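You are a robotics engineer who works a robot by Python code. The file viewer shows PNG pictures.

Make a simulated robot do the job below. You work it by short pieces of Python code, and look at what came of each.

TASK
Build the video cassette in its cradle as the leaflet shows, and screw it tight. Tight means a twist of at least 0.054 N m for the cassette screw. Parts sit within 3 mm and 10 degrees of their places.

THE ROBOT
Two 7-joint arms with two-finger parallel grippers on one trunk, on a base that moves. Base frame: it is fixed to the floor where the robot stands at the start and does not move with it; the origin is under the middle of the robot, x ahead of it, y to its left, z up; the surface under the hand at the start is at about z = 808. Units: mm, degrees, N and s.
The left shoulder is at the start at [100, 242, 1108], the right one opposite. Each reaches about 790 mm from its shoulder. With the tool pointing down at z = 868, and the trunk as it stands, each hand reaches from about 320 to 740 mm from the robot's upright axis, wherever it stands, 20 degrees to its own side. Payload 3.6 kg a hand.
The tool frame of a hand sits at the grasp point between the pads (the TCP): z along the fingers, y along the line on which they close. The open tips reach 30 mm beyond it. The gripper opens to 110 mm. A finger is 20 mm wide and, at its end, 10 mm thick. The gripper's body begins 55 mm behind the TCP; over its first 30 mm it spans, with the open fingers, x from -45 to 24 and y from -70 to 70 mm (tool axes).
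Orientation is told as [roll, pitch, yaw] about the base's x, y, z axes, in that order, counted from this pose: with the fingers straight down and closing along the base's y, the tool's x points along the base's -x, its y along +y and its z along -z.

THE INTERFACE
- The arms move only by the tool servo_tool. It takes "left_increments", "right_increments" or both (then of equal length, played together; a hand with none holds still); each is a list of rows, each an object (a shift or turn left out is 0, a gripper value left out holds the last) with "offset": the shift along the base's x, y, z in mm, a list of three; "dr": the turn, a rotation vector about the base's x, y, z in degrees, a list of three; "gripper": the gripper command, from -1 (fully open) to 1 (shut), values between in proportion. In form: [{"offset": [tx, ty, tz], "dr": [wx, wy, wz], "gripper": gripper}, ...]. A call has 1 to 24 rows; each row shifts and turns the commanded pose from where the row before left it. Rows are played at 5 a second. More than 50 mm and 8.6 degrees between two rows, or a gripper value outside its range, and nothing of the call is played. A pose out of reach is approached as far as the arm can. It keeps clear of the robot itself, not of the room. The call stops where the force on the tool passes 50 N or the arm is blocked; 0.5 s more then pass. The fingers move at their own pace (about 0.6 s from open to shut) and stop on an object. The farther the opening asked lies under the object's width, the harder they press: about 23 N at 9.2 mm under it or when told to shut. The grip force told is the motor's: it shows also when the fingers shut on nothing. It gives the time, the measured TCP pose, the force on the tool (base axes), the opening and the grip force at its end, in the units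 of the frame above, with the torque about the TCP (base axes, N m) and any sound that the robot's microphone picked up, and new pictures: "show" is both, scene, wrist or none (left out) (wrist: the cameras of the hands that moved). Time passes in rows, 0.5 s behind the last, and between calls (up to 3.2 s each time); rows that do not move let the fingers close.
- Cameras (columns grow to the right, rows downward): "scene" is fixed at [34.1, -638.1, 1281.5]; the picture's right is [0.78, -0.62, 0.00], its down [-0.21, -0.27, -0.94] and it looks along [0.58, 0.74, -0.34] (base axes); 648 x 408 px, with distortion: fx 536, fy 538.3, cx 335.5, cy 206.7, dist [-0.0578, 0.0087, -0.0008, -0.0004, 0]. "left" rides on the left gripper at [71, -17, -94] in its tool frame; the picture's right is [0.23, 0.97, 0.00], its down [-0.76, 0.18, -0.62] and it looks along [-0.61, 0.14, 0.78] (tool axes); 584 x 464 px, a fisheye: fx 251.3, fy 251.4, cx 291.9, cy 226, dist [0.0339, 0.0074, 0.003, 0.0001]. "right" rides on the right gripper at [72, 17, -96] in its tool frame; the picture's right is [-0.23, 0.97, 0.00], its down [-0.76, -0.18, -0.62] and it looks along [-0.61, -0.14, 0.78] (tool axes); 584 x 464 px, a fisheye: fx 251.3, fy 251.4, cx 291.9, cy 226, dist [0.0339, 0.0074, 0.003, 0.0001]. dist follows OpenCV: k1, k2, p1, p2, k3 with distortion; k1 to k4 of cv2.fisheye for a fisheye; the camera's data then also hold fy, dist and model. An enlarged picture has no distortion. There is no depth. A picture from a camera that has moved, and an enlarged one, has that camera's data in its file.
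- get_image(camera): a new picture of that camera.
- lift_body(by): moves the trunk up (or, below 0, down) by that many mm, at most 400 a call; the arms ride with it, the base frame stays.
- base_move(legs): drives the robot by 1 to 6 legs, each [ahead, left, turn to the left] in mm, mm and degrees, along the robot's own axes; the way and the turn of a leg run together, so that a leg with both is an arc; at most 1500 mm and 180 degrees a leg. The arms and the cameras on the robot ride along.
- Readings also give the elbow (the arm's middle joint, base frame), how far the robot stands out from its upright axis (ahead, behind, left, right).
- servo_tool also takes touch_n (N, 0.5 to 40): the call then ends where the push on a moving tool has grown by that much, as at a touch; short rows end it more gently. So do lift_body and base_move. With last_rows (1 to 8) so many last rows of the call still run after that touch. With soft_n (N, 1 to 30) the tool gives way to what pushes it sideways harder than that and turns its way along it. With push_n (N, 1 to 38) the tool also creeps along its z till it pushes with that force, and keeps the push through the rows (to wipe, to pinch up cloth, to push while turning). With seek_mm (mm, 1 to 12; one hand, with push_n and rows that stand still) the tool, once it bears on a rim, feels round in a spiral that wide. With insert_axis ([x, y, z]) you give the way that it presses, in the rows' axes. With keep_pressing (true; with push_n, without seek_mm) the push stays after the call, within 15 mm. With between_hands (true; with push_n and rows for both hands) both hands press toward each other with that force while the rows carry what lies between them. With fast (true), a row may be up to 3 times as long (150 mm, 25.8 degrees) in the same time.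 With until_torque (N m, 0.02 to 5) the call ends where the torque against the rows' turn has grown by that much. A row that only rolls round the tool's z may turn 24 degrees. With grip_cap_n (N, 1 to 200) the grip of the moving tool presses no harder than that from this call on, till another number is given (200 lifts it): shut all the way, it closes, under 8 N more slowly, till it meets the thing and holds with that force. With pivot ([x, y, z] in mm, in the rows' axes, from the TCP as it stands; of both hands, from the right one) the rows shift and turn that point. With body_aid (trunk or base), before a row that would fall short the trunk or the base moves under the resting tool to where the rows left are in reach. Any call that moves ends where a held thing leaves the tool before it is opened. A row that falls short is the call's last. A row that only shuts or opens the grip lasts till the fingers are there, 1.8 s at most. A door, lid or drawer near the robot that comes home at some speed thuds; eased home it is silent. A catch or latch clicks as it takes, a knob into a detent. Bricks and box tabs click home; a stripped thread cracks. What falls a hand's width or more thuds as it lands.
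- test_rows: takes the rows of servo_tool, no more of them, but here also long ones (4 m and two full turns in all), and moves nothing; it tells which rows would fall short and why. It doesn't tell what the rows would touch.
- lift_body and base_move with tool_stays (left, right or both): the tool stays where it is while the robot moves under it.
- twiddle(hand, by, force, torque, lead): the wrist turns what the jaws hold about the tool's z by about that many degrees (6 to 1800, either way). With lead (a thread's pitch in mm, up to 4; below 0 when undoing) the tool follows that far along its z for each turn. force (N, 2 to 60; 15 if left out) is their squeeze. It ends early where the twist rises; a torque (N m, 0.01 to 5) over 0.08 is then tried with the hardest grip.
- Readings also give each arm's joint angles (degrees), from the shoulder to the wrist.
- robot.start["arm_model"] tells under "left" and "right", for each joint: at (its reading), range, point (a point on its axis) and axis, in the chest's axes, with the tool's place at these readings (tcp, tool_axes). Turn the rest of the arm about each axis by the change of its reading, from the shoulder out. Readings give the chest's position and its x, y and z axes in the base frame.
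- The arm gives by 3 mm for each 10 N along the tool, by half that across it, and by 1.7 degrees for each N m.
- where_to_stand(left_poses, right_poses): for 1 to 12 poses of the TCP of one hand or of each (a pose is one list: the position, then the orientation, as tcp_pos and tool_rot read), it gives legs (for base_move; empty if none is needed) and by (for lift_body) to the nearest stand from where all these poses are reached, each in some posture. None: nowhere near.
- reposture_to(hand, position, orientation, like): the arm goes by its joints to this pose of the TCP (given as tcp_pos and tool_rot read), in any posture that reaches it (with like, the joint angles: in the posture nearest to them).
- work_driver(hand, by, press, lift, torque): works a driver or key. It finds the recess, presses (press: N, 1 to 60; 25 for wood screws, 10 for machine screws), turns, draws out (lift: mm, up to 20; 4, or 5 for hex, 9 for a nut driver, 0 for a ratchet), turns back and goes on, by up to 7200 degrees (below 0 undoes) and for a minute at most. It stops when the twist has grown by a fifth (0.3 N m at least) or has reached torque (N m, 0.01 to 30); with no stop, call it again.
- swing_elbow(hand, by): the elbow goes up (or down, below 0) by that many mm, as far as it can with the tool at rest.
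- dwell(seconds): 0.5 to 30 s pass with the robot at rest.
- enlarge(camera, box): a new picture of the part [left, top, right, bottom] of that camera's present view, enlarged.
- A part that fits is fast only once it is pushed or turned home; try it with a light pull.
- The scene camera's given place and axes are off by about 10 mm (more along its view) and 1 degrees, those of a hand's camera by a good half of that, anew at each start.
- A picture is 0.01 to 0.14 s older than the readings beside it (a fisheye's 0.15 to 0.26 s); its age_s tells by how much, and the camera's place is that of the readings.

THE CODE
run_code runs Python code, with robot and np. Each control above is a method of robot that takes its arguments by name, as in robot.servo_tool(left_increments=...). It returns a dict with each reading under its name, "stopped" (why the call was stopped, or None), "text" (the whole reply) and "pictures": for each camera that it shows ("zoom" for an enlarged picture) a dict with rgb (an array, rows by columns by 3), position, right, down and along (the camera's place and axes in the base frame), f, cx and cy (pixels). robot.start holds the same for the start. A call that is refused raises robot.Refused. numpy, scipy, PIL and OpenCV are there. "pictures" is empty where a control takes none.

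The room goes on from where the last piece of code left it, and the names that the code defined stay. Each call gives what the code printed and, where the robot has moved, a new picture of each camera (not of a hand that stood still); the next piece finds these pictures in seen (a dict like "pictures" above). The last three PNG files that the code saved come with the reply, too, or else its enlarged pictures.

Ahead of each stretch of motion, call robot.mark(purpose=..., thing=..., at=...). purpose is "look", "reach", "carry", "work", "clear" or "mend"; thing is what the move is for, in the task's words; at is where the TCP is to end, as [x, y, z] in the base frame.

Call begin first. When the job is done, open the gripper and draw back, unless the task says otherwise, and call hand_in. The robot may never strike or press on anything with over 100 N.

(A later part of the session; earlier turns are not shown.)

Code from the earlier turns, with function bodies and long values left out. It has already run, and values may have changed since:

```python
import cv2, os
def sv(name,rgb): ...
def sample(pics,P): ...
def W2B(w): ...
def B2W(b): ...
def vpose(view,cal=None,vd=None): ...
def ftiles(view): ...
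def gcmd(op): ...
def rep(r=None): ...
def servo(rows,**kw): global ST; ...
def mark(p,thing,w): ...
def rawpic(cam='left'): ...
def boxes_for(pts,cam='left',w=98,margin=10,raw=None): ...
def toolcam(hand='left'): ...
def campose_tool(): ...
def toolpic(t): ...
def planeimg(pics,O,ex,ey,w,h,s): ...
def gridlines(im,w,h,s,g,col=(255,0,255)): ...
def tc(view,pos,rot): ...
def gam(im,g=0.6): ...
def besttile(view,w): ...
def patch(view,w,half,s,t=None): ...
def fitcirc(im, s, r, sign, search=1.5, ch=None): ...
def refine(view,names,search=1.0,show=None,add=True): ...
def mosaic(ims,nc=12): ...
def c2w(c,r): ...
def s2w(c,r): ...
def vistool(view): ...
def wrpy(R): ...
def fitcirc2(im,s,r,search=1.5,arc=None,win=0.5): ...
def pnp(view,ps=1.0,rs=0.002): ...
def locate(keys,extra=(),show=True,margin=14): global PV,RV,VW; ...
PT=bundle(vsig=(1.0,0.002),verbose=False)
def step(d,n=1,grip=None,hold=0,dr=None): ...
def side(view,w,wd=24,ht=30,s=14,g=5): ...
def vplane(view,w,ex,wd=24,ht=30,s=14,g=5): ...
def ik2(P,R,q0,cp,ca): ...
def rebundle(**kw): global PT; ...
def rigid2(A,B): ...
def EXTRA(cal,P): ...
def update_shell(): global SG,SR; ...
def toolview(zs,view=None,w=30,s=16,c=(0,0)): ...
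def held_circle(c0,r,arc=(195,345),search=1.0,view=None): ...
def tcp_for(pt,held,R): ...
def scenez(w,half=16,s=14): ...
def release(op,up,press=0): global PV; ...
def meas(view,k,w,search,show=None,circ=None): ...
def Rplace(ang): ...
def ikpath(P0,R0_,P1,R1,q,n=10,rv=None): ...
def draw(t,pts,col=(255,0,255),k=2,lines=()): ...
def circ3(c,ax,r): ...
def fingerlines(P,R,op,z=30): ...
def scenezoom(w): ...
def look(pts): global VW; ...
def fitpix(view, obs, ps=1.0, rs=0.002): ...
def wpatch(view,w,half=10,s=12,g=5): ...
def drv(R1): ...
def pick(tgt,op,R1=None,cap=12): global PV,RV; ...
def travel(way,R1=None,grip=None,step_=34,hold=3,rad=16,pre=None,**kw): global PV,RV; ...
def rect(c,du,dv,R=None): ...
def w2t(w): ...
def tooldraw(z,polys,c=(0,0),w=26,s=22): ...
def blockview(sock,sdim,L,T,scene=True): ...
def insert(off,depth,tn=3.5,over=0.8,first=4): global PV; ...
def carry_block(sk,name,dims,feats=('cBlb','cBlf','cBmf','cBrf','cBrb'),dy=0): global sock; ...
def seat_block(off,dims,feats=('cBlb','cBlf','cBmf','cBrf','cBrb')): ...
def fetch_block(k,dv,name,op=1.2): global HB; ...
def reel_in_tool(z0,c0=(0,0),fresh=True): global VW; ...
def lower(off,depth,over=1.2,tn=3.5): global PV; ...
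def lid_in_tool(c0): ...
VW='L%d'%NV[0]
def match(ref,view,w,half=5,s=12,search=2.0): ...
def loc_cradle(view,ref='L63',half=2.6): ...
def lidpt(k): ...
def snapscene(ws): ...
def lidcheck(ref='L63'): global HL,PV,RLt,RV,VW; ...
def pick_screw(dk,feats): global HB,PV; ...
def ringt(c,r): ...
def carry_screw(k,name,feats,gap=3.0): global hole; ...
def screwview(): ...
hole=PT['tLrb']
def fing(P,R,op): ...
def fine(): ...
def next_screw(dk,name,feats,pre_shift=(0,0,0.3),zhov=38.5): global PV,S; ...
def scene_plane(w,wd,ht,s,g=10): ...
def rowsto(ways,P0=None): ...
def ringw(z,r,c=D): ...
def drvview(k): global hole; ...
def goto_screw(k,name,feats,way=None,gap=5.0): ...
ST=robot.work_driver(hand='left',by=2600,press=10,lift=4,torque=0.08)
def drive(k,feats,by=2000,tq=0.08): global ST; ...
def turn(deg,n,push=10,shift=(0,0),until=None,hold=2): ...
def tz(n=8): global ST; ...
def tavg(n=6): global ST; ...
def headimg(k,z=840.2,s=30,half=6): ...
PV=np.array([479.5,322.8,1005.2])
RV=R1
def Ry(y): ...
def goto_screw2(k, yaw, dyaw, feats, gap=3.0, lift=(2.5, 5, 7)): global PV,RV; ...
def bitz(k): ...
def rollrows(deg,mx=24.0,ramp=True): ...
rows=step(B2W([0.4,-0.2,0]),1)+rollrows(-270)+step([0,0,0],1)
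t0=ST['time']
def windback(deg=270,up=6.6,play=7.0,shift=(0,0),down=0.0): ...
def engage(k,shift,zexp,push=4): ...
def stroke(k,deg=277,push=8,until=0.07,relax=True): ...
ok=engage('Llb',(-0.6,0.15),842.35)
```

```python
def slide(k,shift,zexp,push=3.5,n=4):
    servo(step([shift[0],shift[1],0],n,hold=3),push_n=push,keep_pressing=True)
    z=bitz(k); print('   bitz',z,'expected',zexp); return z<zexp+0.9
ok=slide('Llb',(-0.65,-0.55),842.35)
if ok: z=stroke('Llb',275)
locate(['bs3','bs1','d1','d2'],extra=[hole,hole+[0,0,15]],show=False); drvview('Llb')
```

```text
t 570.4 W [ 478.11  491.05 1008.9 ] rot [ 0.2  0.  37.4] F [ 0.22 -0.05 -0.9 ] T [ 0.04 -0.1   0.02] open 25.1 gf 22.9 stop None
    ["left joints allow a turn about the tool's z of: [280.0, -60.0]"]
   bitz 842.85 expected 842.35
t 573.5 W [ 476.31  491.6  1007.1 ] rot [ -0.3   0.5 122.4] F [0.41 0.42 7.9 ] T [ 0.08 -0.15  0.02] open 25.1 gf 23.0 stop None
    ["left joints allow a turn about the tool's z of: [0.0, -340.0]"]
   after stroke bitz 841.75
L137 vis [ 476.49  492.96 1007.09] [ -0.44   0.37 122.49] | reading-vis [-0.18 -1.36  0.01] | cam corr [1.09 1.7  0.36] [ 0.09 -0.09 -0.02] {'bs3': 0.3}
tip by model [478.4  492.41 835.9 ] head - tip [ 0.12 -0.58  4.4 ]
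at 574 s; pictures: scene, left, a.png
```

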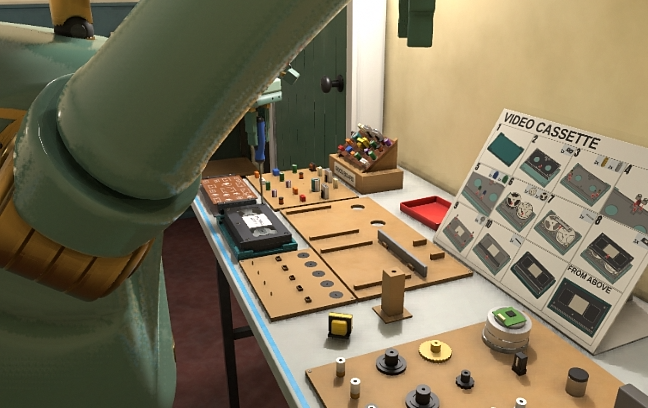

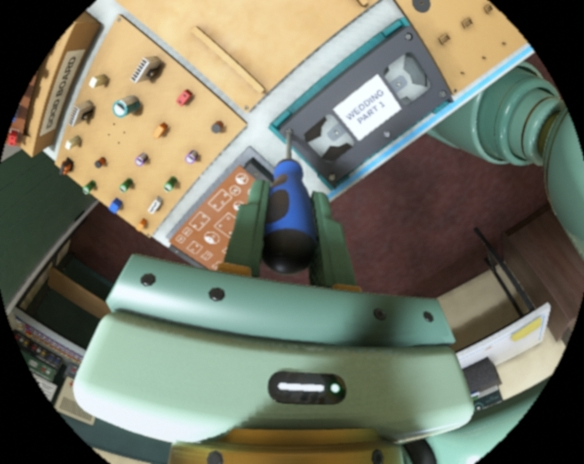

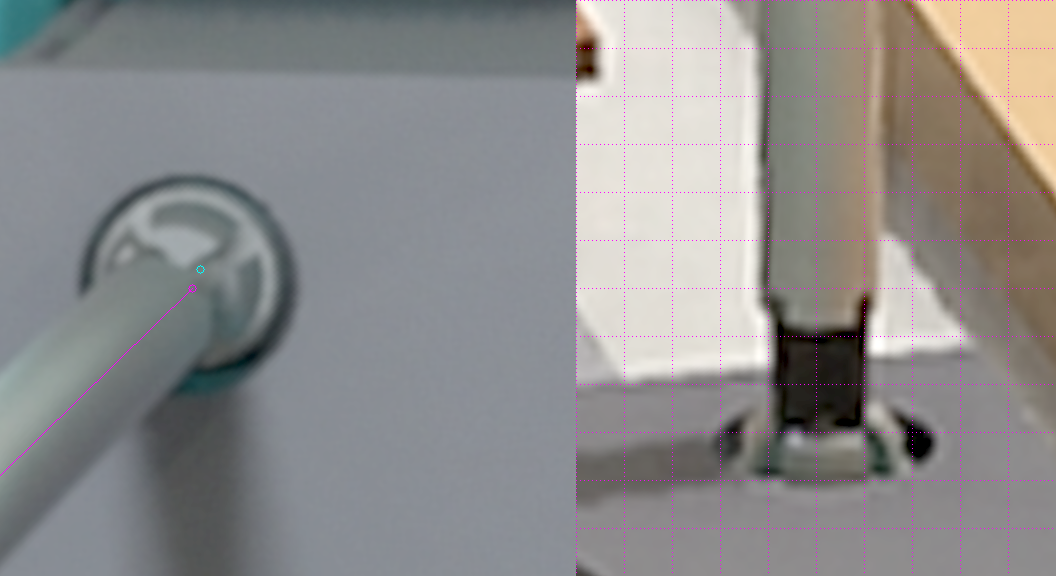

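```python
def circle(k,zexp,r=0.9,push=3.5,a0=0):
    # small circle in thirds; returns as soon as the bit has dropped in
    pts=[np.zeros(2)]+[r*np.array([np.cos(a),np.sin(a)]) for a in np.radians(a0+np.arange(0,450,50))]
    at=np.zeros(2)
    for seg in (pts[1:4],pts[4:7],pts[7:10]):
        rows=[]
        for p in seg: rows+=step([p[0]-at[0],p[1]-at[1],0],1); at=p
        servo(rows+step([0,0,0],2),push_n=push,keep_pressing=True)
        z=bitz(k); print('   circle bitz',z,at)
        if z<zexp+1.2: return True,at
    return False,at
windback()
locate(['bs3','bs1','d1','d2'],extra=[hole,hole+[0,0,15]],show=False); drvview('Llb')
import shutil; shutil.copy('a.png','b.png') if os.path.exists('a.png') else None
ok=engage('Llb',(0,0),841.75)
if ok: z=stroke('Llb',275)
locate(['bs3','bs1','d1','d2'],extra=[hole,hole+[0,0,15]],show=False); drvview('Llb')
```

```text
t 577.2 W [ 477.88  490.37 1011.6 ] rot [ 0.5  0.2 39.3] F [ 0.04  0.63 -0.6 ] T [-0.01 -0.    0.01] open 25.1 gf 23.6 stop None
    ["left joints allow a turn about the tool's z of: [280.0, -60.0]"]
L138 vis [ 479.1   490.52 1010.03] [ 0.39  0.09 39.43] | reading-vis [-1.23 -0.15  1.57] | cam corr [0.73 0.27 0.31] [ 0.01 -0.06 -0.01] {'bs3': 0.1}
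tip by model [477.86 490.99 838.83] head - tip [0.66 0.83 1.47]
t 578.8 W [ 479.21  490.41 1010.9 ] rot [ 0.4  0.2 39.2] F [-0.8  -0.11  3.7 ] T [ 0.04  0.06 -0.05] open 25.1 gf 22.8 stop None
    ["left joints allow a turn about the tool's z of: [300.0, -60.0]"]
   bitz 844.0 expected 841.75
L139 vis [ 479.01  490.99 1008.88] [ 0.35  0.16 39.39] | reading-vis [ 0.21 -0.58  2.02] | cam corr [ 1.02 -0.54  0.17] [-0.05 -0.06 -0.03] {'bs3': 0.2}
tip by model [477.67 491.24 837.69] head - tip [0.85 0.59 2.61]
at 579 s; pictures: scene, left, b.png, a.png
```

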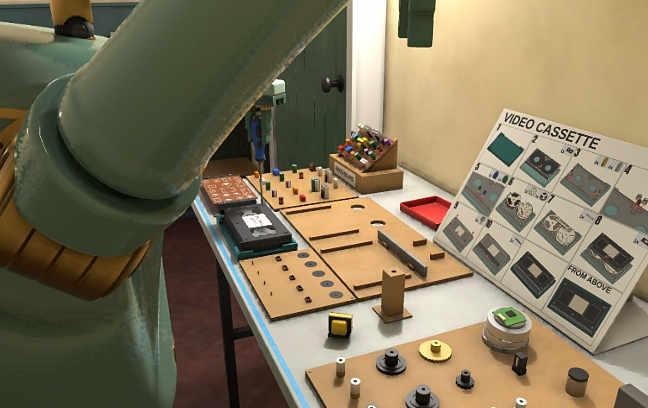

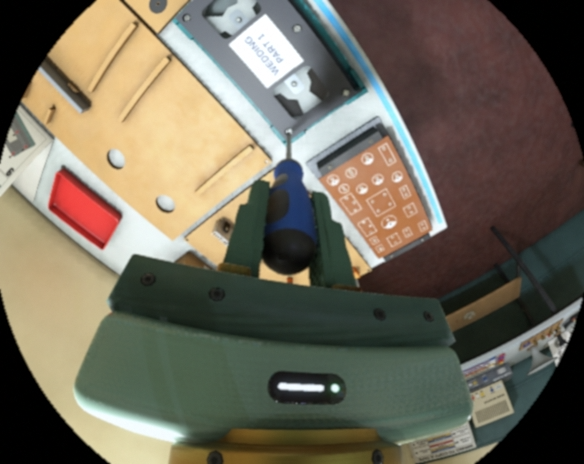

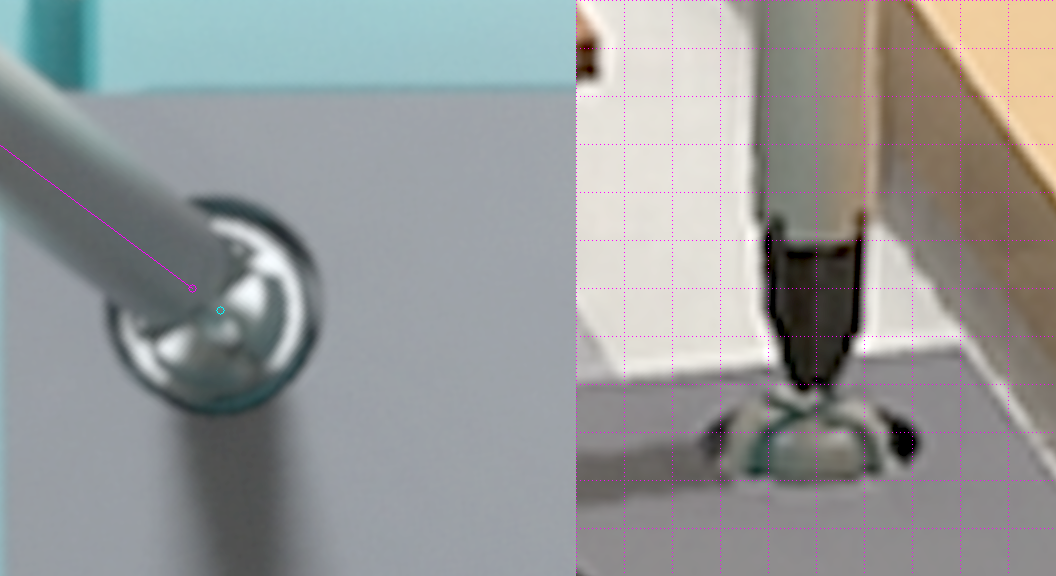

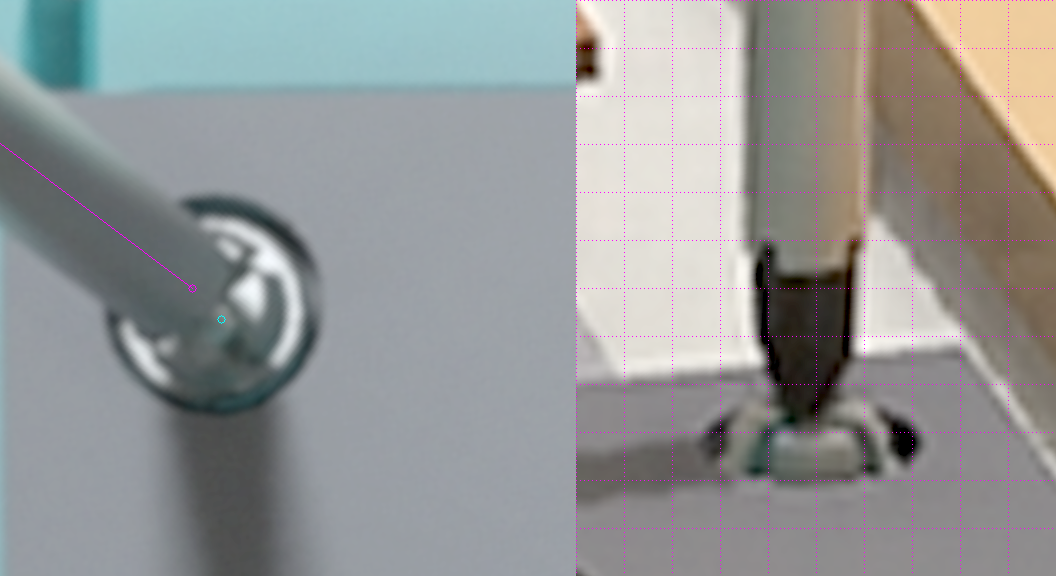

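```python
ok=slide('Llb',(0.1,-0.65),841.75)
if not ok: ok,at=circle('Llb',841.75,r=0.7,a0=0)
if ok: z=stroke('Llb',275)
locate(['bs3','bs1','d1','d2'],extra=[hole,hole+[0,0,15]],show=False); drvview('Llb')
```

```text
t 580.5 W [ 477.96  489.66 1010.2 ] rot [ 0.6 -0.1 39.3] F [-0.03  0.51  3.  ] T [ 0.16  0.02 -0.01] open 25.1 gf 22.5 stop None
    ["left joints allow a turn about the tool's z of: [300.0, -60.0]"]
   bitz 843.95 expected 841.75
t 581.7 W [ 477.23  489.68 1011.1 ] rot [ 0.3  0.  39.4] F [-0.56  0.16  4.5 ] T [0.06 0.05 0.01] open 25.1 gf 23.2 stop None
    ["left joints allow a turn about the tool's z of: [300.0, -60.0]"]
   circle bitz 844.0 [-0.12  0.69]
t 583.0 W [ 478.56  490.13 1009.8 ] rot [ 0.6 -0.2 39.2] F [0.64 1.1  3.1 ] T [ 0.18 -0.02 -0.01] open 25.1 gf 22.3 stop None
    ["left joints allow a turn about the tool's z of: [300.0, -60.0]"]
   circle bitz 843.9 [-0.24 -0.66]
t 584.1 W [ 477.89  489.54 1009.9 ] rot [ 0.5  0.2 39.1] F [-0.71  0.33  1.9 ] T [ 0.08  0.07 -0.01] open 25.1 gf 22.5 stop None
    ["left joints allow a turn about the tool's z of: [300.0, -60.0]"]
   circle bitz 843.9 [0.54 0.45]
L140 vis [ 478.56  489.63 1010.15] [ 0.55  0.09 39.36] | reading-vis [-0.67 -0.09 -0.25] | cam corr [0.91 0.33 0.37] [ 0.01 -0.08 -0.01] {'bs3': 0.2}
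tip by model [477.02 490.48 838.96] head - tip [1.51 1.34 1.34]
at 584 s; pictures: scene, a.png
```

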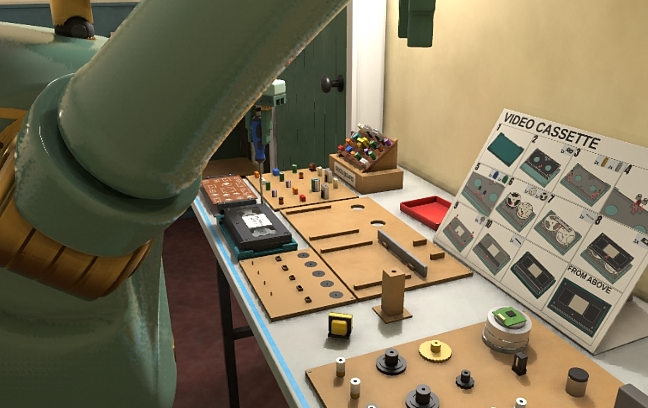

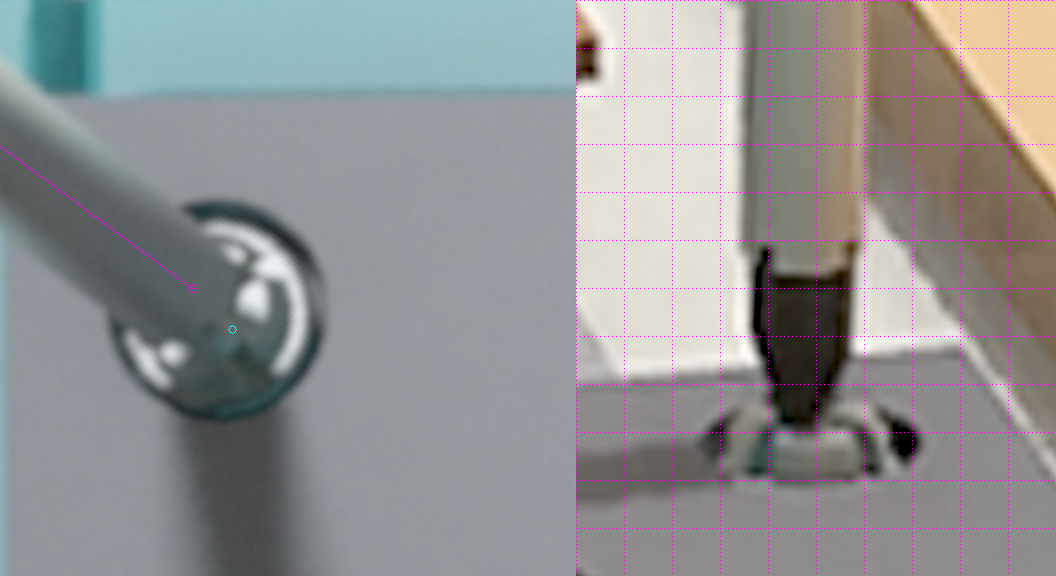

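```python
def rock(k,zexp,shift=(0,0),push=6,amp=8):
    rows=[{'offset':[float(a) for a in W2B([shift[0]/2,shift[1]/2,0])],'dr':[0,0,d]} for d in (amp/2,amp/2)]+[{'offset':[0,0,0],'dr':[0,0,d]} for d in (-amp/2,-amp/2,-amp/2,-amp/2,amp/2,amp/2)]+step([0,0,0],2)
    servo(rows,push_n=push,keep_pressing=True)
    z=bitz(k); print('   rock bitz',z,'expected',zexp); return z<zexp+0.9
ok=rock('Llb',841.75,shift=(0.4,0.4))
if ok: z=stroke('Llb',275)
locate(['bs3','bs1','d1','d2'],extra=[hole,hole+[0,0,15]],show=False); drvview('Llb')
```

```text
t 586.4 W [ 477.42  491.69 1010.1 ] rot [ 0.3  0.4 39.5] F [ 0.22 -0.05  4.1 ] T [-0.01  0.13  0.  ] open 25.1 gf 22.4 stop None
    ["left joints allow a turn about the tool's z of: [300.0, -60.0]"]
   rock bitz 843.9 expected 841.75
L141 vis [ 479.88  491.55 1008.97] [ 0.26  0.47 39.54] | reading-vis [-2.46  0.15  1.13] | cam corr [ 0.76 -1.11 -0.03] [-0.08 -0.03 -0.04] {'bs3': 0.2}
tip by model [478.01 491.   837.78] head - tip [0.51 0.82 2.52]
at 586 s; pictures: scene, a.png
```

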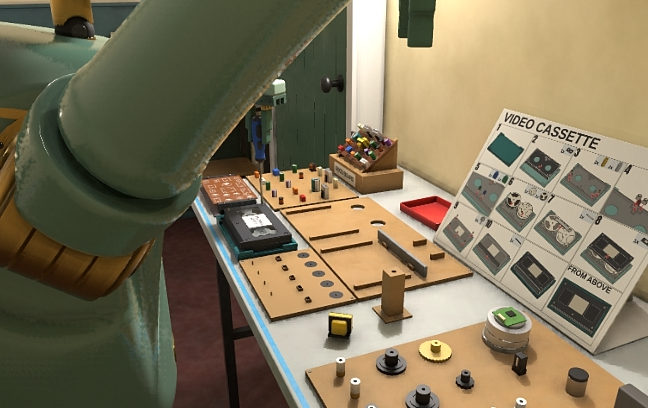

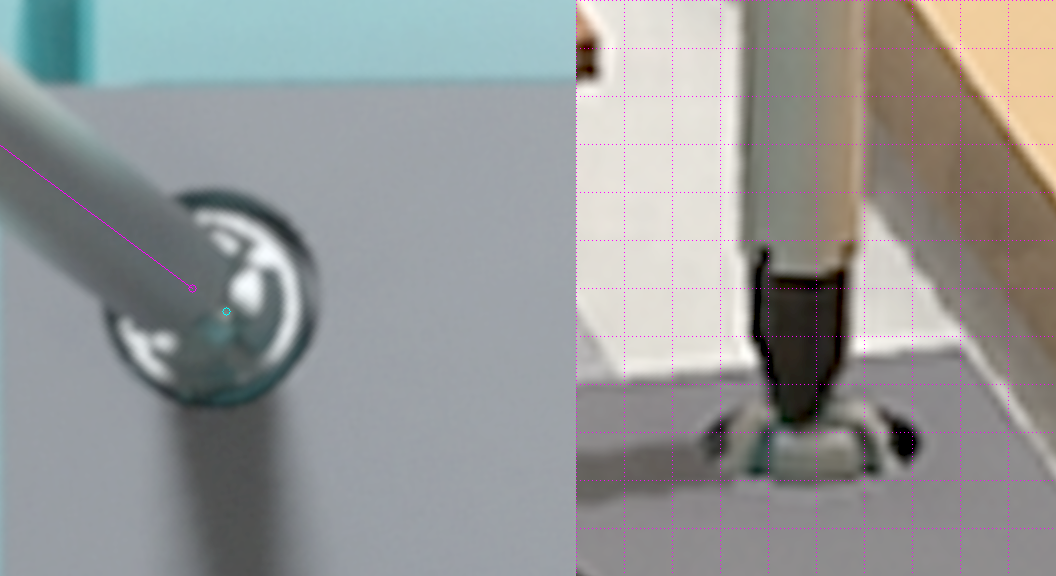

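```python
servo(step([0.2,0.1,0.9],1,hold=3),push_n=1.0,keep_pressing=True)
print(bitz('Llb'))
servo(step([0,0,0],5),push_n=5,keep_pressing=True)
z=bitz('Llb'); print(z); ok=z<841.75+0.9
if ok: z=stroke('Llb',275)
locate(['bs3','bs1','d1','d2'],extra=[hole,hole+[0,0,15]],show=False); drvview('Llb')
```

```text
t 587.5 W [ 479.02  491.91 1009.7 ] rot [ 0.2  0.3 39.3] F [0.25 1.   0.1 ] T [0.03 0.02 0.01] open 25.1 gf 22.9 stop None
    ["left joints allow a turn about the tool's z of: [300.0, -60.0]"]
844.3
t 588.6 W [ 479.24  491.87 1009.7 ] rot [ 0.3  0.3 39.3] F [-0.49  0.28  4.1 ] T [-0.    0.12  0.01] open 25.1 gf 22.4 stop None
    ["left joints allow a turn about the tool's z of: [300.0, -60.0]"]
844.25
L142 vis [ 480.95  491.76 1008.68] [ 0.34  0.39 39.46] | reading-vis [-1.71  0.11  1.02] | cam corr [ 1.28 -0.03  0.35] [-0.02 -0.09 -0.02] {'bs3': 0.2}
tip by model [479.08 491.55 837.49] head - tip [-0.56  0.27  2.81]
at 589 s; pictures: scene, a.png
```

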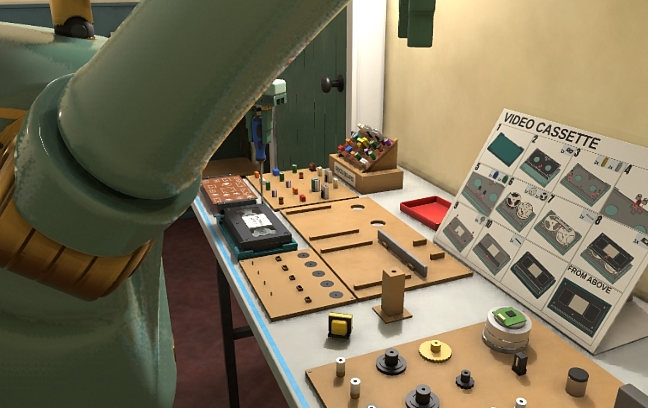

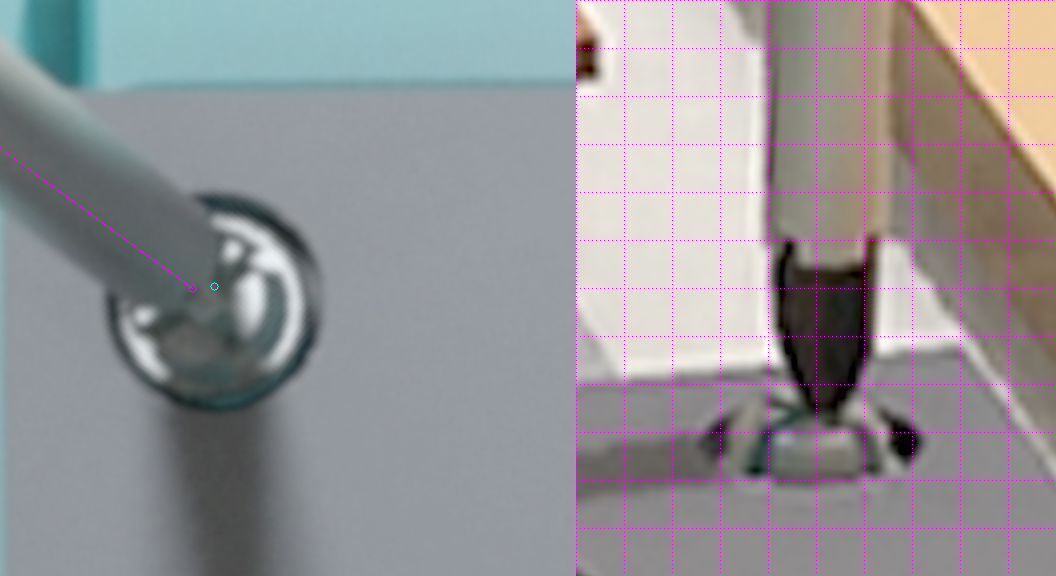

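```python
ok=slide('Llb',(-1.45,-0.95),841.75,push=3.0,n=8)
if ok: z=stroke('Llb',275)
locate(['bs3','bs1','d1','d2'],extra=[hole,hole+[0,0,15]],show=False); drvview('Llb')
```

```text
t 591.0 W [ 478.92  488.78 1009.1 ] rot [ 0.3  0.  39.4] F [-0.32  0.02  1.2 ] T [ 0.12 -0.04 -0.01] open 25.1 gf 22.6 stop None
    ["left joints allow a turn about the tool's z of: [300.0, -60.0]"]
   bitz 843.9 expected 841.75
L143 vis [ 479.26  490.6  1009.57] [ 0.25  0.18 39.5 ] | reading-vis [-0.34 -1.81 -0.47] | cam corr [ 1.11 -0.92  0.11] [-0.07 -0.06 -0.04] {'bs3': 0.2}
tip by model [478.07 490.59 838.37] head - tip [0.46 1.23 1.93]
at 591 s; pictures: scene, a.png
```

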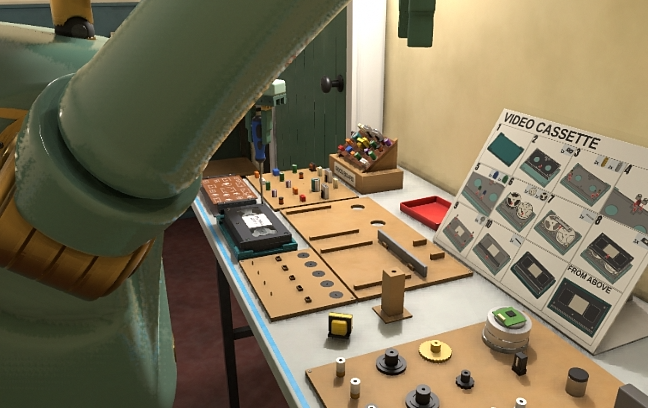

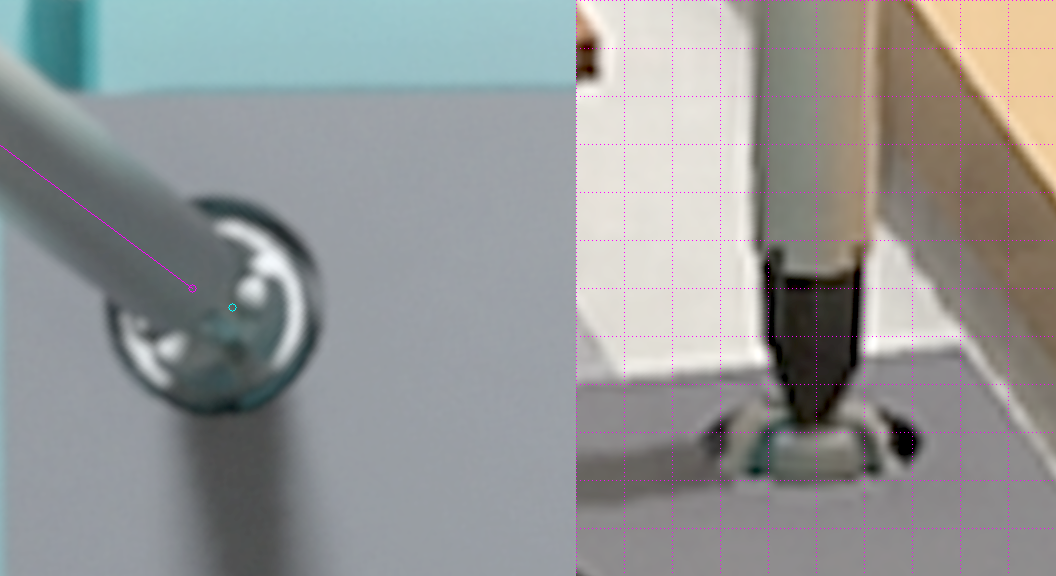

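```python
servo(step([0,0,0],3),push_n=10,keep_pressing=True); print(bitz('Llb'))
z=stroke('Llb',275,push=10)
locate(['bs3','bs1','d1','d2'],extra=[hole,hole+[0,0,15]],show=False); drvview('Llb')
```

```text
t 591.8 W [ 478.54  488.68 1009.1 ] rot [ 0.3 -0.1 39.4] F [0.4  0.83 9.7 ] T [ 0.08 -0.01  0.  ] open 25.1 gf 23.7 stop None
    ["left joints allow a turn about the tool's z of: [300.0, -60.0]"]
843.8
t 595.0 W [ 477.47  489.95 1008.7 ] rot [ -0.4  -0.4 124.2] F [0.49 1.27 8.4 ] T [ 0.21 -0.11  0.01] open 25.1 gf 22.7 stop None
    ["left joints allow a turn about the tool's z of: [30.0, -340.0]"]
   after stroke bitz 843.5
L144 vis [ 477.68  491.01 1008.87] [ -0.41  -0.34 124.33] | reading-vis [-0.21 -1.06 -0.17] | cam corr [0.36 1.64 0.35] [ 0.1  -0.05 -0.01] {'bs3': 0.2}
tip by model [478.33 492.21 837.68] head - tip [ 0.19 -0.38  2.62]
at 595 s; pictures: scene, left, a.png
```

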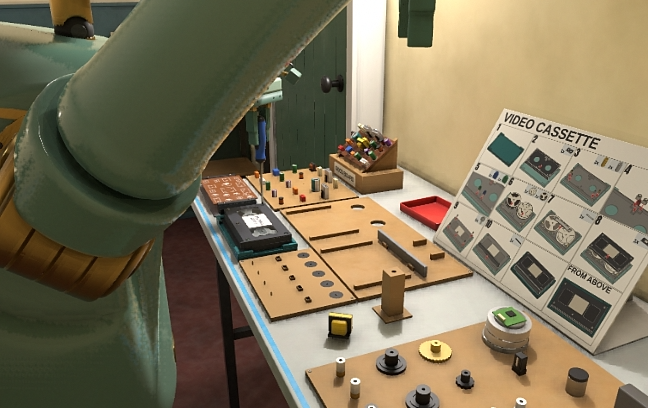

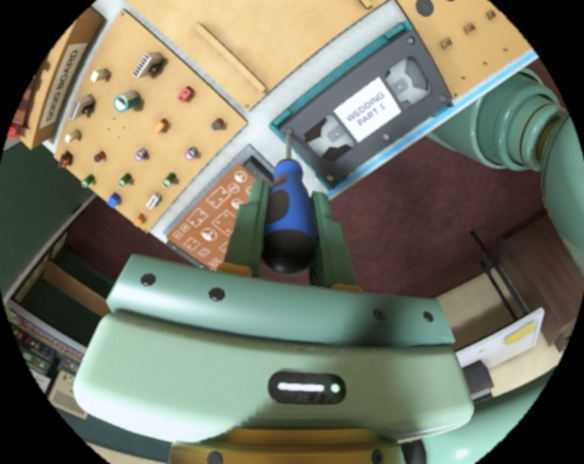

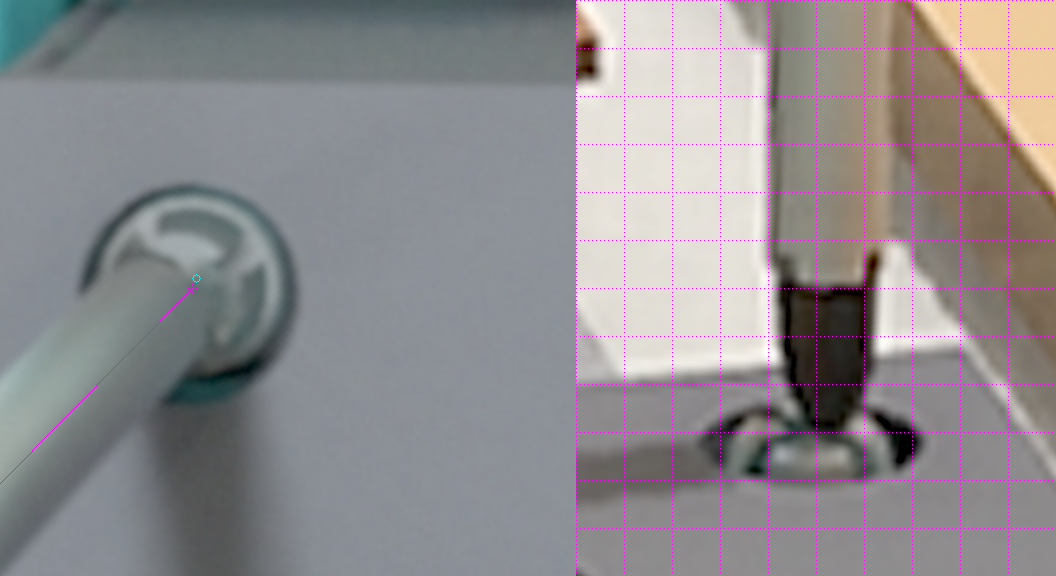

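```python
windback(up=5.2,play=3.0,shift=(-0.5,0.3))
print(bitz('Llb'))
locate(['bs3','bs1','d1','d2'],extra=[hole,hole+[0,0,15]],show=False); drvview('Llb')
```

```text
t 598.6 W [ 477.81  488.69 1011.1 ] rot [ 0.3 -0.1 37. ] F [-0.12 -0.34 -1.2 ] T [-0.02 -0.04  0.  ] open 25.1 gf 22.6 stop None
    ["left joints allow a turn about the tool's z of: [300.0, -60.0]"]
844.0
L145 vis [ 477.49  488.75 1010.58] [ 0.25 -0.02 37.13] | reading-vis [ 0.31 -0.06  0.52] | cam corr [ 0.77 -0.46  0.47] [-0.04 -0.06 -0.09] {'bs3': 0.3, 'd1': 0.2, 'd2': 0.1}
tip by model [476.78 489.16 839.38] head - tip [1.75 2.67 0.92]
at 599 s; pictures: scene, left, a.png
```

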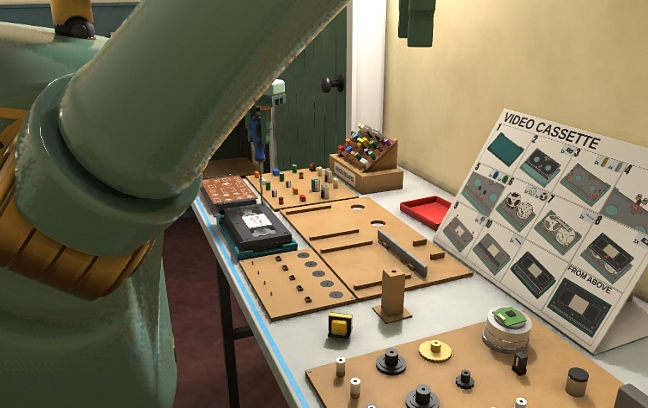

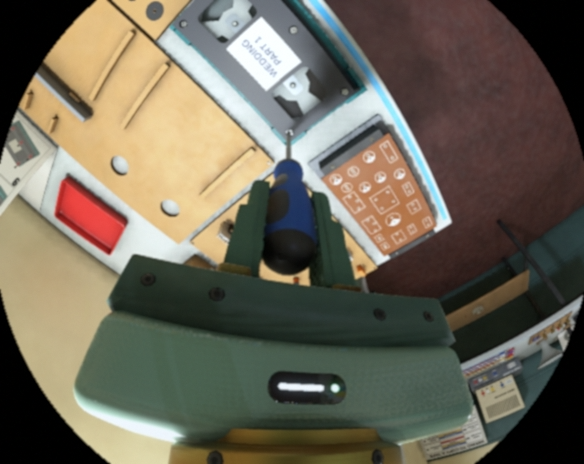

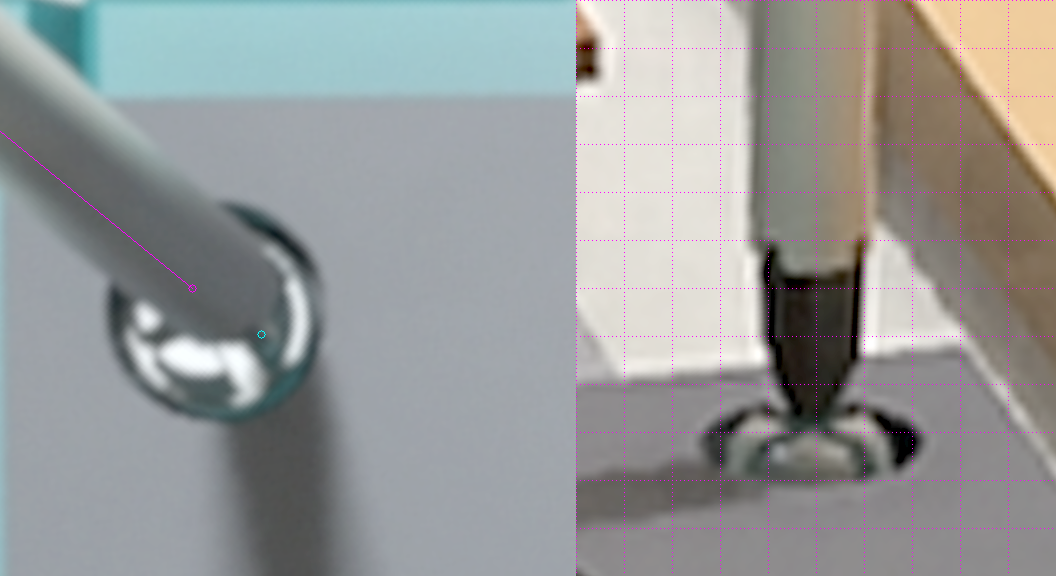

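```python
from scipy.ndimage import gaussian_filter1d, map_coordinates
def pair_edges(im,s,width,search,signs=None):
    # im: rows x cols x 3 (cols = lateral); returns lateral offset (mm, from the middle) of two edges 'width' apart
    p=np.log(np.median(im.astype(float),axis=0)+8); g=gaussian_filter1d(p,0.12*s,axis=0,order=1)
    m=np.linalg.norm(g,axis=1); gs=g.mean(1); n=len(m); cs=np.arange(-search,search,0.02); best=None
    for wd in (width-0.15,width,width+0.15):
        xl=n/2+(cs-wd/2)*s; xr=n/2+(cs+wd/2)*s
        if signs is None: a=np.interp(xl,np.arange(n),m); b=np.interp(xr,np.arange(n),m)
        else: a=np.maximum(signs[0]*np.interp(xl,np.arange(n),gs),0); b=np.maximum(signs[1]*np.interp(xr,np.arange(n),gs),0)
        sc=np.sqrt(a*b); i=np.argmax(sc)
        if best is None or sc[i]>best[1]: best=(cs[i],sc[i],wd)
    return best
def tipoff(k,show=True):
    global VW,PV,RV
    h=PT['t'+k]; s=24
    PV,RV=look([h,h+[0,0,15],h+[0,0,30]]); ts=ftiles(VW); o=B2W(vpose(VW)[0])
    d=(o-h)[:2]; dist=np.linalg.norm(d); d=d/dist; lat=np.array([-d[1],d[0]]); kz=dist/(o[2]-h[2])
    def strip(c,along,latr):
        A=np.arange(along[0],along[1],1/s); Lr=np.arange(-latr,latr,1/s)
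        P=c[None,None,:]+A[:,None,None]*np.r_[d,0]+Lr[None,:,None]*np.r_[lat,0]
        return sample(ts,W2B(P))
    # rim of the counterbore: best circle over the arc towards the camera and the sides
    im=strip(h,(-9,9),9); G=np.log(gaussian_filter1d(gaussian_filter1d(im.astype(float).mean(2),2,axis=0),2,axis=1)+8)
    ang=np.radians(np.r_[np.arange(-112,113,4)]); best=(-9,0,0)
    for it,(rng,stp) in enumerate(((3.2,0.16),(0.24,0.03))):
        c0=best[1:]
        for a_ in c0[0]+np.arange(-rng,rng+1e-6,stp):
            for l_ in c0[1]+np.arange(-rng,rng+1e-6,stp):
                v=[map_coordinates(G,[(a_+9+r_*np.cos(ang))*s,(l_+9+r_*np.sin(ang))*s],order=1) for r_ in (4.42,4.85)]
                sc=np.mean(np.clip(v[1]-v[0],-0.1,0.35))
                if sc>best[0]: best=(sc,a_,l_)
    rc=h+best[1]*np.r_[d,0]+best[2]*np.r_[lat,0]
    sh=strip(rc,(-10,-6),8); zs=8/kz; scale=(o[2]-h[2])/(o[2]-h[2]-zs)
    l_h,sc_h,w_h=pair_edges(sh,s,5.0*scale,3.5); l_h/=scale
    # lateral axis as seen from the rim's true place
    t=scenezoom(h+[0,0,7]); os_=B2W(t['position']); ds=(h-os_)[:2]; ds/=np.linalg.norm(ds); ls=np.array([ds[1],-ds[0]])
    ex=W2B(np.r_[ls,0]); sim=planeimg([t],W2B(h+[0,0,7]),ex,[0,0,-1],18,22,s); row=lambda z:int((h[2]+18-z)*s)
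    l_r,sc_r,w_r=pair_edges(sim[row(h[2]+0.45):row(h[2]-0.35)],s,9.2,2.0,signs=(-1,1))
    zb=bitz(k); zz=zb-1.0
    l_s,sc_s,w_s=pair_edges(sim[row(zb+6.5):row(zb+2.2)],s,5.0,3.9)
    off=np.linalg.solve(np.array([lat,ls]),[l_h,l_s-l_r])
    print('   tip-head %s | hand lat %.2f (%.3f w%.2f rim %.2f) scene lat %.2f hole %.2f (%.3f %.3f) bitz %.2f yaw %.1f'%(off.round(2),l_h,sc_h,w_h,best[0],l_s-l_r,l_r,sc_s,sc_r,zb,wrpy(RV)[2]))
    if show:
        a=gam(strip(rc,(-13,9),9),0.6).copy(); cv2.circle(a,(9*s,13*s),int(4.63*s),(0,255,0),1)
        for sg in(-1,1): x=int((9+l_h*scale+sg*w_h/2)*s); cv2.line(a,(x,3*s),(x,7*s),(255,0,255),1)
        b=gam(sim,0.6).copy()
        for sg in(-1,1):
            x=int((9+l_s+sg*w_s/2)*s); cv2.line(b,(x,row(zb+6.5)),(x,row(zb+2.2)),(255,0,255),1)
            x=int((9+l_r+sg*w_r/2)*s); cv2.line(b,(x,row(h[2]+0.8)),(x,row(h[2]-0.8)),(0,255,0),1)
        cv2.line(b,(0,row(zb)),(40,row(zb)),(255,255,0),1)
        SHOW.append(np.hstack([a[:528],b[:528]])); sv('a.png',np.vstack(SHOW[-3:]))
    return off,zb
SHOW=[]
off,zb=tipoff('Llb')
```

```text
tip-head [-0.58 -2.4 ] | hand lat 1.09 (0.031 w5.50 rim 0.30) scene lat 0.04 hole -0.16 (0.120 0.050) bitz 844.00 yaw 37.2
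at 599 s; pictures: a.png
```

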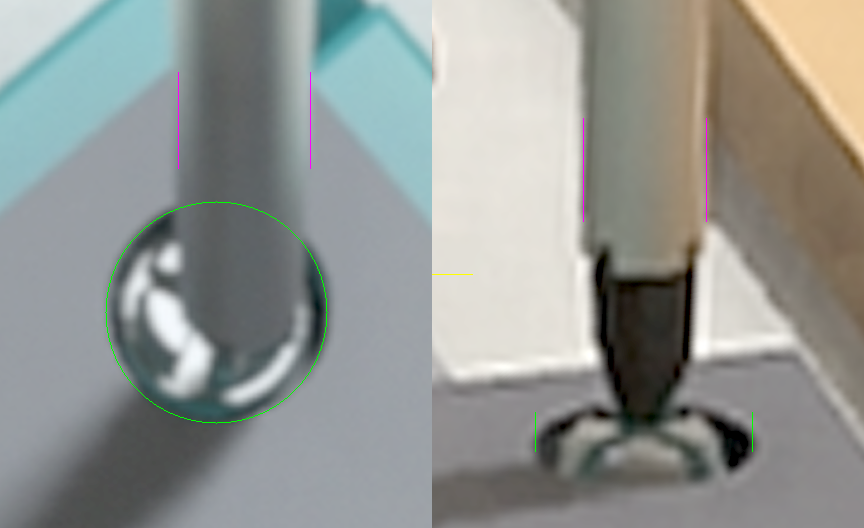

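```python
def settle_in(k,off,zexp,r=1.1,push=1.6):
    # descend while centring, then a light circle; stop early once the bit is in
    servo(step([-off[0],-off[1],0],1,hold=3),push_n=push,keep_pressing=True)
    z=bitz(k); print('   down',z,zexp)
    if z<zexp+1.3: return True
    A=np.radians(np.arange(0,421,60)); R_=r*np.array([0.7,1,1,1,1,1,1,0.7]); at=np.zeros(2); rows=[]
    for a,q in list(zip(A,R_))+[(0,0)]:
        p=q*np.array([np.cos(a),np.sin(a)]); rows+=step([p[0]-at[0],p[1]-at[1],0],1); at=p
    servo(rows+step([0,0,0],2),push_n=push,keep_pressing=True)
    z=bitz(k); print('   circled',z,zexp); return z<zexp+1.3
SHOW=[]
servo(step([0.5,2.15,0.2],1,hold=2))
off,zb=tipoff('Llb')
ok=settle_in('Llb',off*0.8,841.05)
off,zb=tipoff('Llb')
```

```text
t 599.3 W [ 479.76  491.07 1011.4 ] rot [ 0.4  0.  37.6] F [ 0.06 -0.61 -1.2 ] T [-0.02 -0.01  0.  ] open 25.1 gf 23.6 stop None
    ["left joints allow a turn about the tool's z of: [300.0, -60.0]"]
   tip-head [-0.11 -0.5 ] | hand lat 0.24 (0.023 w5.37 rim 0.32) scene lat 0.02 hole -0.14 (0.134 0.045) bitz 845.55 yaw 37.5
t 600.4 W [ 478.23  491.39 1009.4 ] rot [ 0.4  0.  37.5] F [0.23 0.68 0.8 ] T [ 0.05 -0.04  0.01] open 25.1 gf 22.4 stop None
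    ["left joints allow a turn about the tool's z of: [300.0, -60.0]"]
   down 843.8 841.05
t 602.8 W [ 479.63  491.97 1008.7 ] rot [ 0.4 -0.1 37.5] F [-0.1   0.39  0.3 ] T [-0.04 -0.09 -0.01] open 25.1 gf 23.1 stop None
    ["left joints allow a turn about the tool's z of: [300.0, -60.0]"]
   circled 844.05 841.05
   tip-head [1.15 1.42] | hand lat -0.02 (0.028 w5.37 rim 0.33) scene lat 0.76 hole -0.12 (0.092 0.046) bitz 844.05 yaw 37.6
at 603 s; pictures: scene, left, a.png
```

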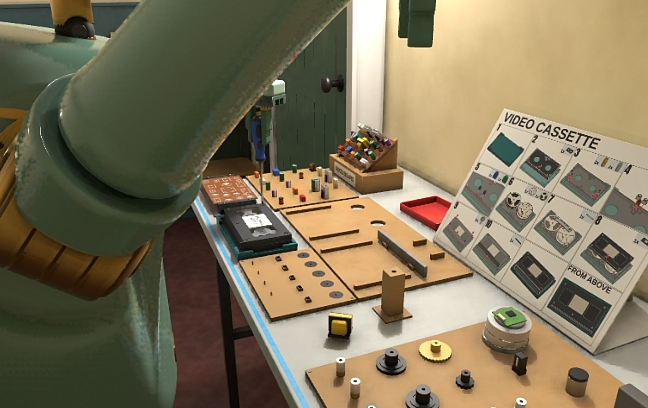

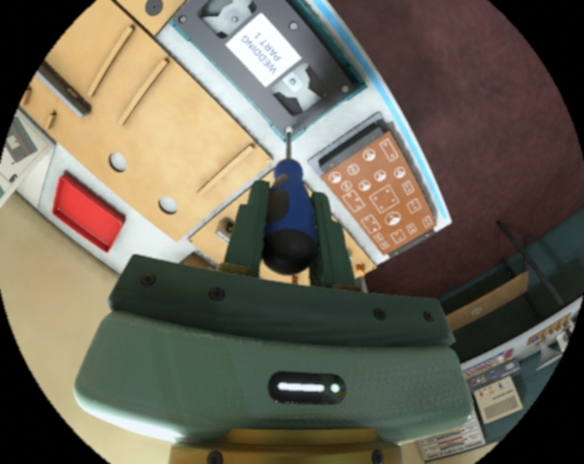

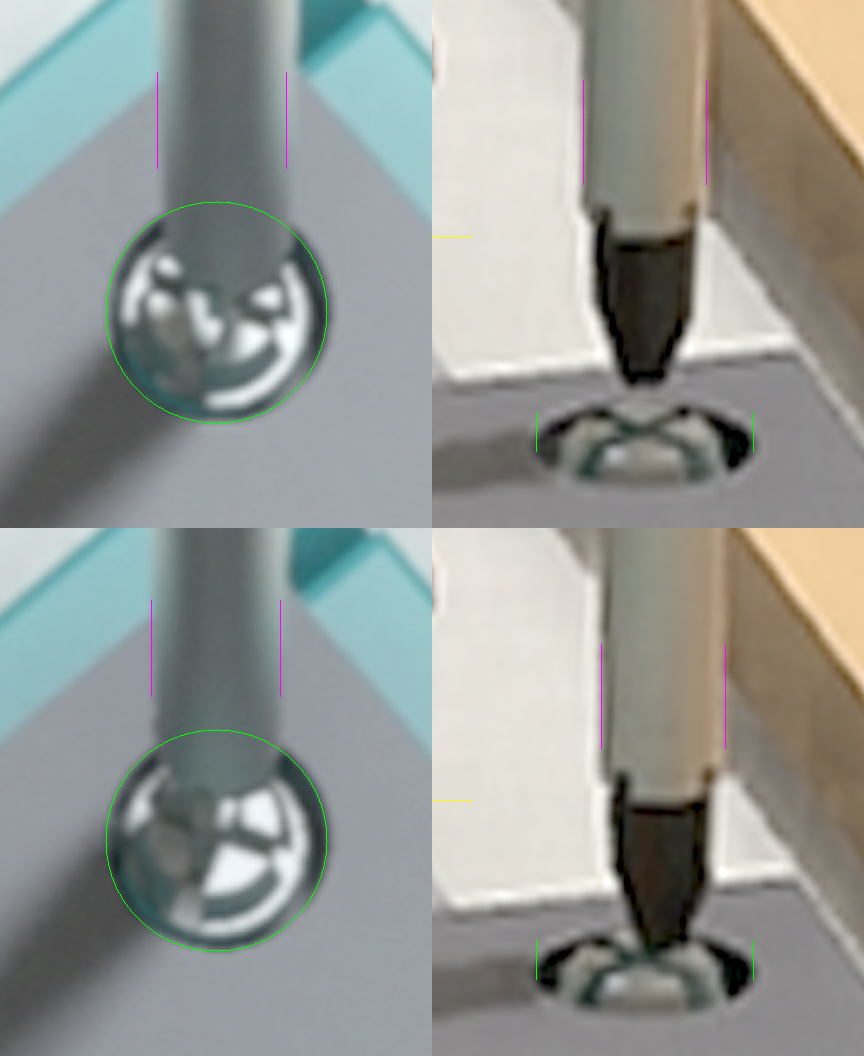

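```python
def axes(phi): a=np.radians(phi); return np.array([np.cos(a),np.sin(a)]),np.array([-np.sin(a),np.cos(a)])
def drag(k,legs,zexp,push=3.0,v=0.45,hold=2):
    rows=[]
    for d in legs:
        n=max(1,int(np.ceil(np.linalg.norm(d)/v))); rows+=step([d[0],d[1],0],n)
    servo(rows+step([0,0,0],hold),push_n=push,keep_pressing=True)
    z=bitz(k); print('   drag bitz',z,zexp); return z<zexp+1.3
ea,eb=axes(36)
ok=drag('Llb',[-0.9*eb,-3.1*ea],841.05)
SHOW=[]; off,zb=tipoff('Llb')
```

```text
t 605.2 W [ 476.24  489.52 1009.5 ] rot [ 0.5 -0.5 37.5] F [0.9  1.27 1.9 ] T [ 0.27 -0.19  0.01] open 25.1 gf 22.8 stop None
    ["left joints allow a turn about the tool's z of: [300.0, -60.0]"]
   drag bitz 843.4 841.05
   tip-head [0.44 2.48] | hand lat -1.26 (0.029 w5.64 rim 0.31) scene lat -0.20 hole -0.18 (0.116 0.046) bitz 843.40 yaw 37.5
at 605 s; pictures: scene, a.png
```

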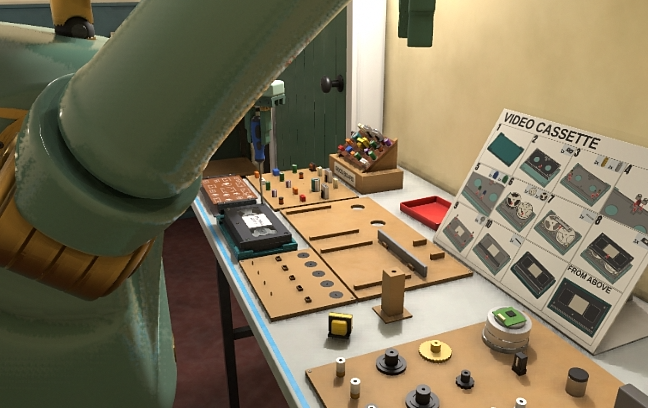

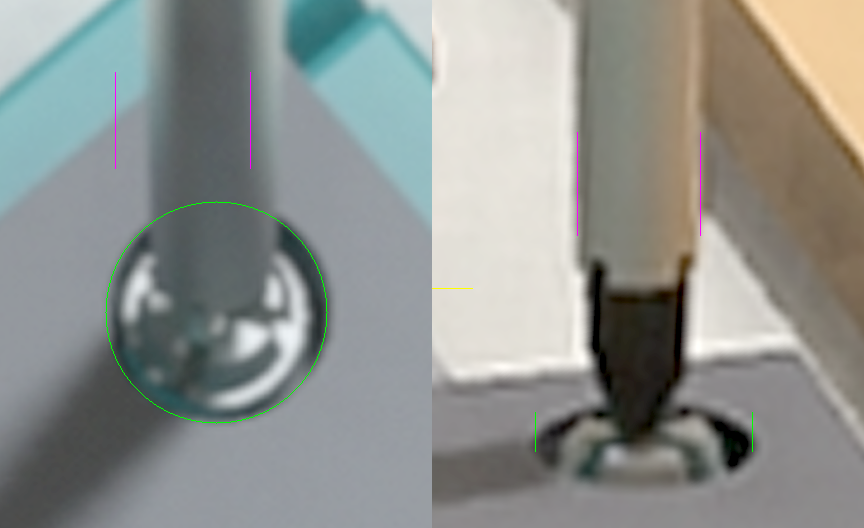

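```python
sh=1.45*ea+0.55*eb
servo(step([sh[0],sh[1],0],2,hold=1)+[{'offset':[0,0,0],'dr':[0,0,-3.0]}]*2+step([0,0,0],2),push_n=3,keep_pressing=True); print(bitz('Llb'))
z=stroke('Llb',268,push=10)
SHOW=[]; off,zb=tipoff('Llb')
```

```text
t 606.9 W [ 476.   490.8 1009.7] rot [ 0.1  0.1 31.3] F [ 0.03 -0.51  0.6 ] T [0.05 0.02 0.  ] open 25.1 gf 22.7 stop None
    ["left joints allow a turn about the tool's z of: [290.0, -70.0]"]
843.5
t 610.1 W [ 475.86  490.97 1008.7 ] rot [ -0.4  -0.1 123.4] F [ 0.75 -0.11  9.1 ] T [ 0.09 -0.01  0.01] open 25.1 gf 23.2 stop None
    ["left joints allow a turn about the tool's z of: [30.0, -340.0]"]
   after stroke bitz 842.65
   tip-head [ 0.17 -0.52] | hand lat -0.24 (0.041 w5.52 rim 0.34) scene lat 0.30 hole -0.04 (0.125 0.038) bitz 842.65 yaw 123.5
at 610 s; pictures: scene, left, a.png
```

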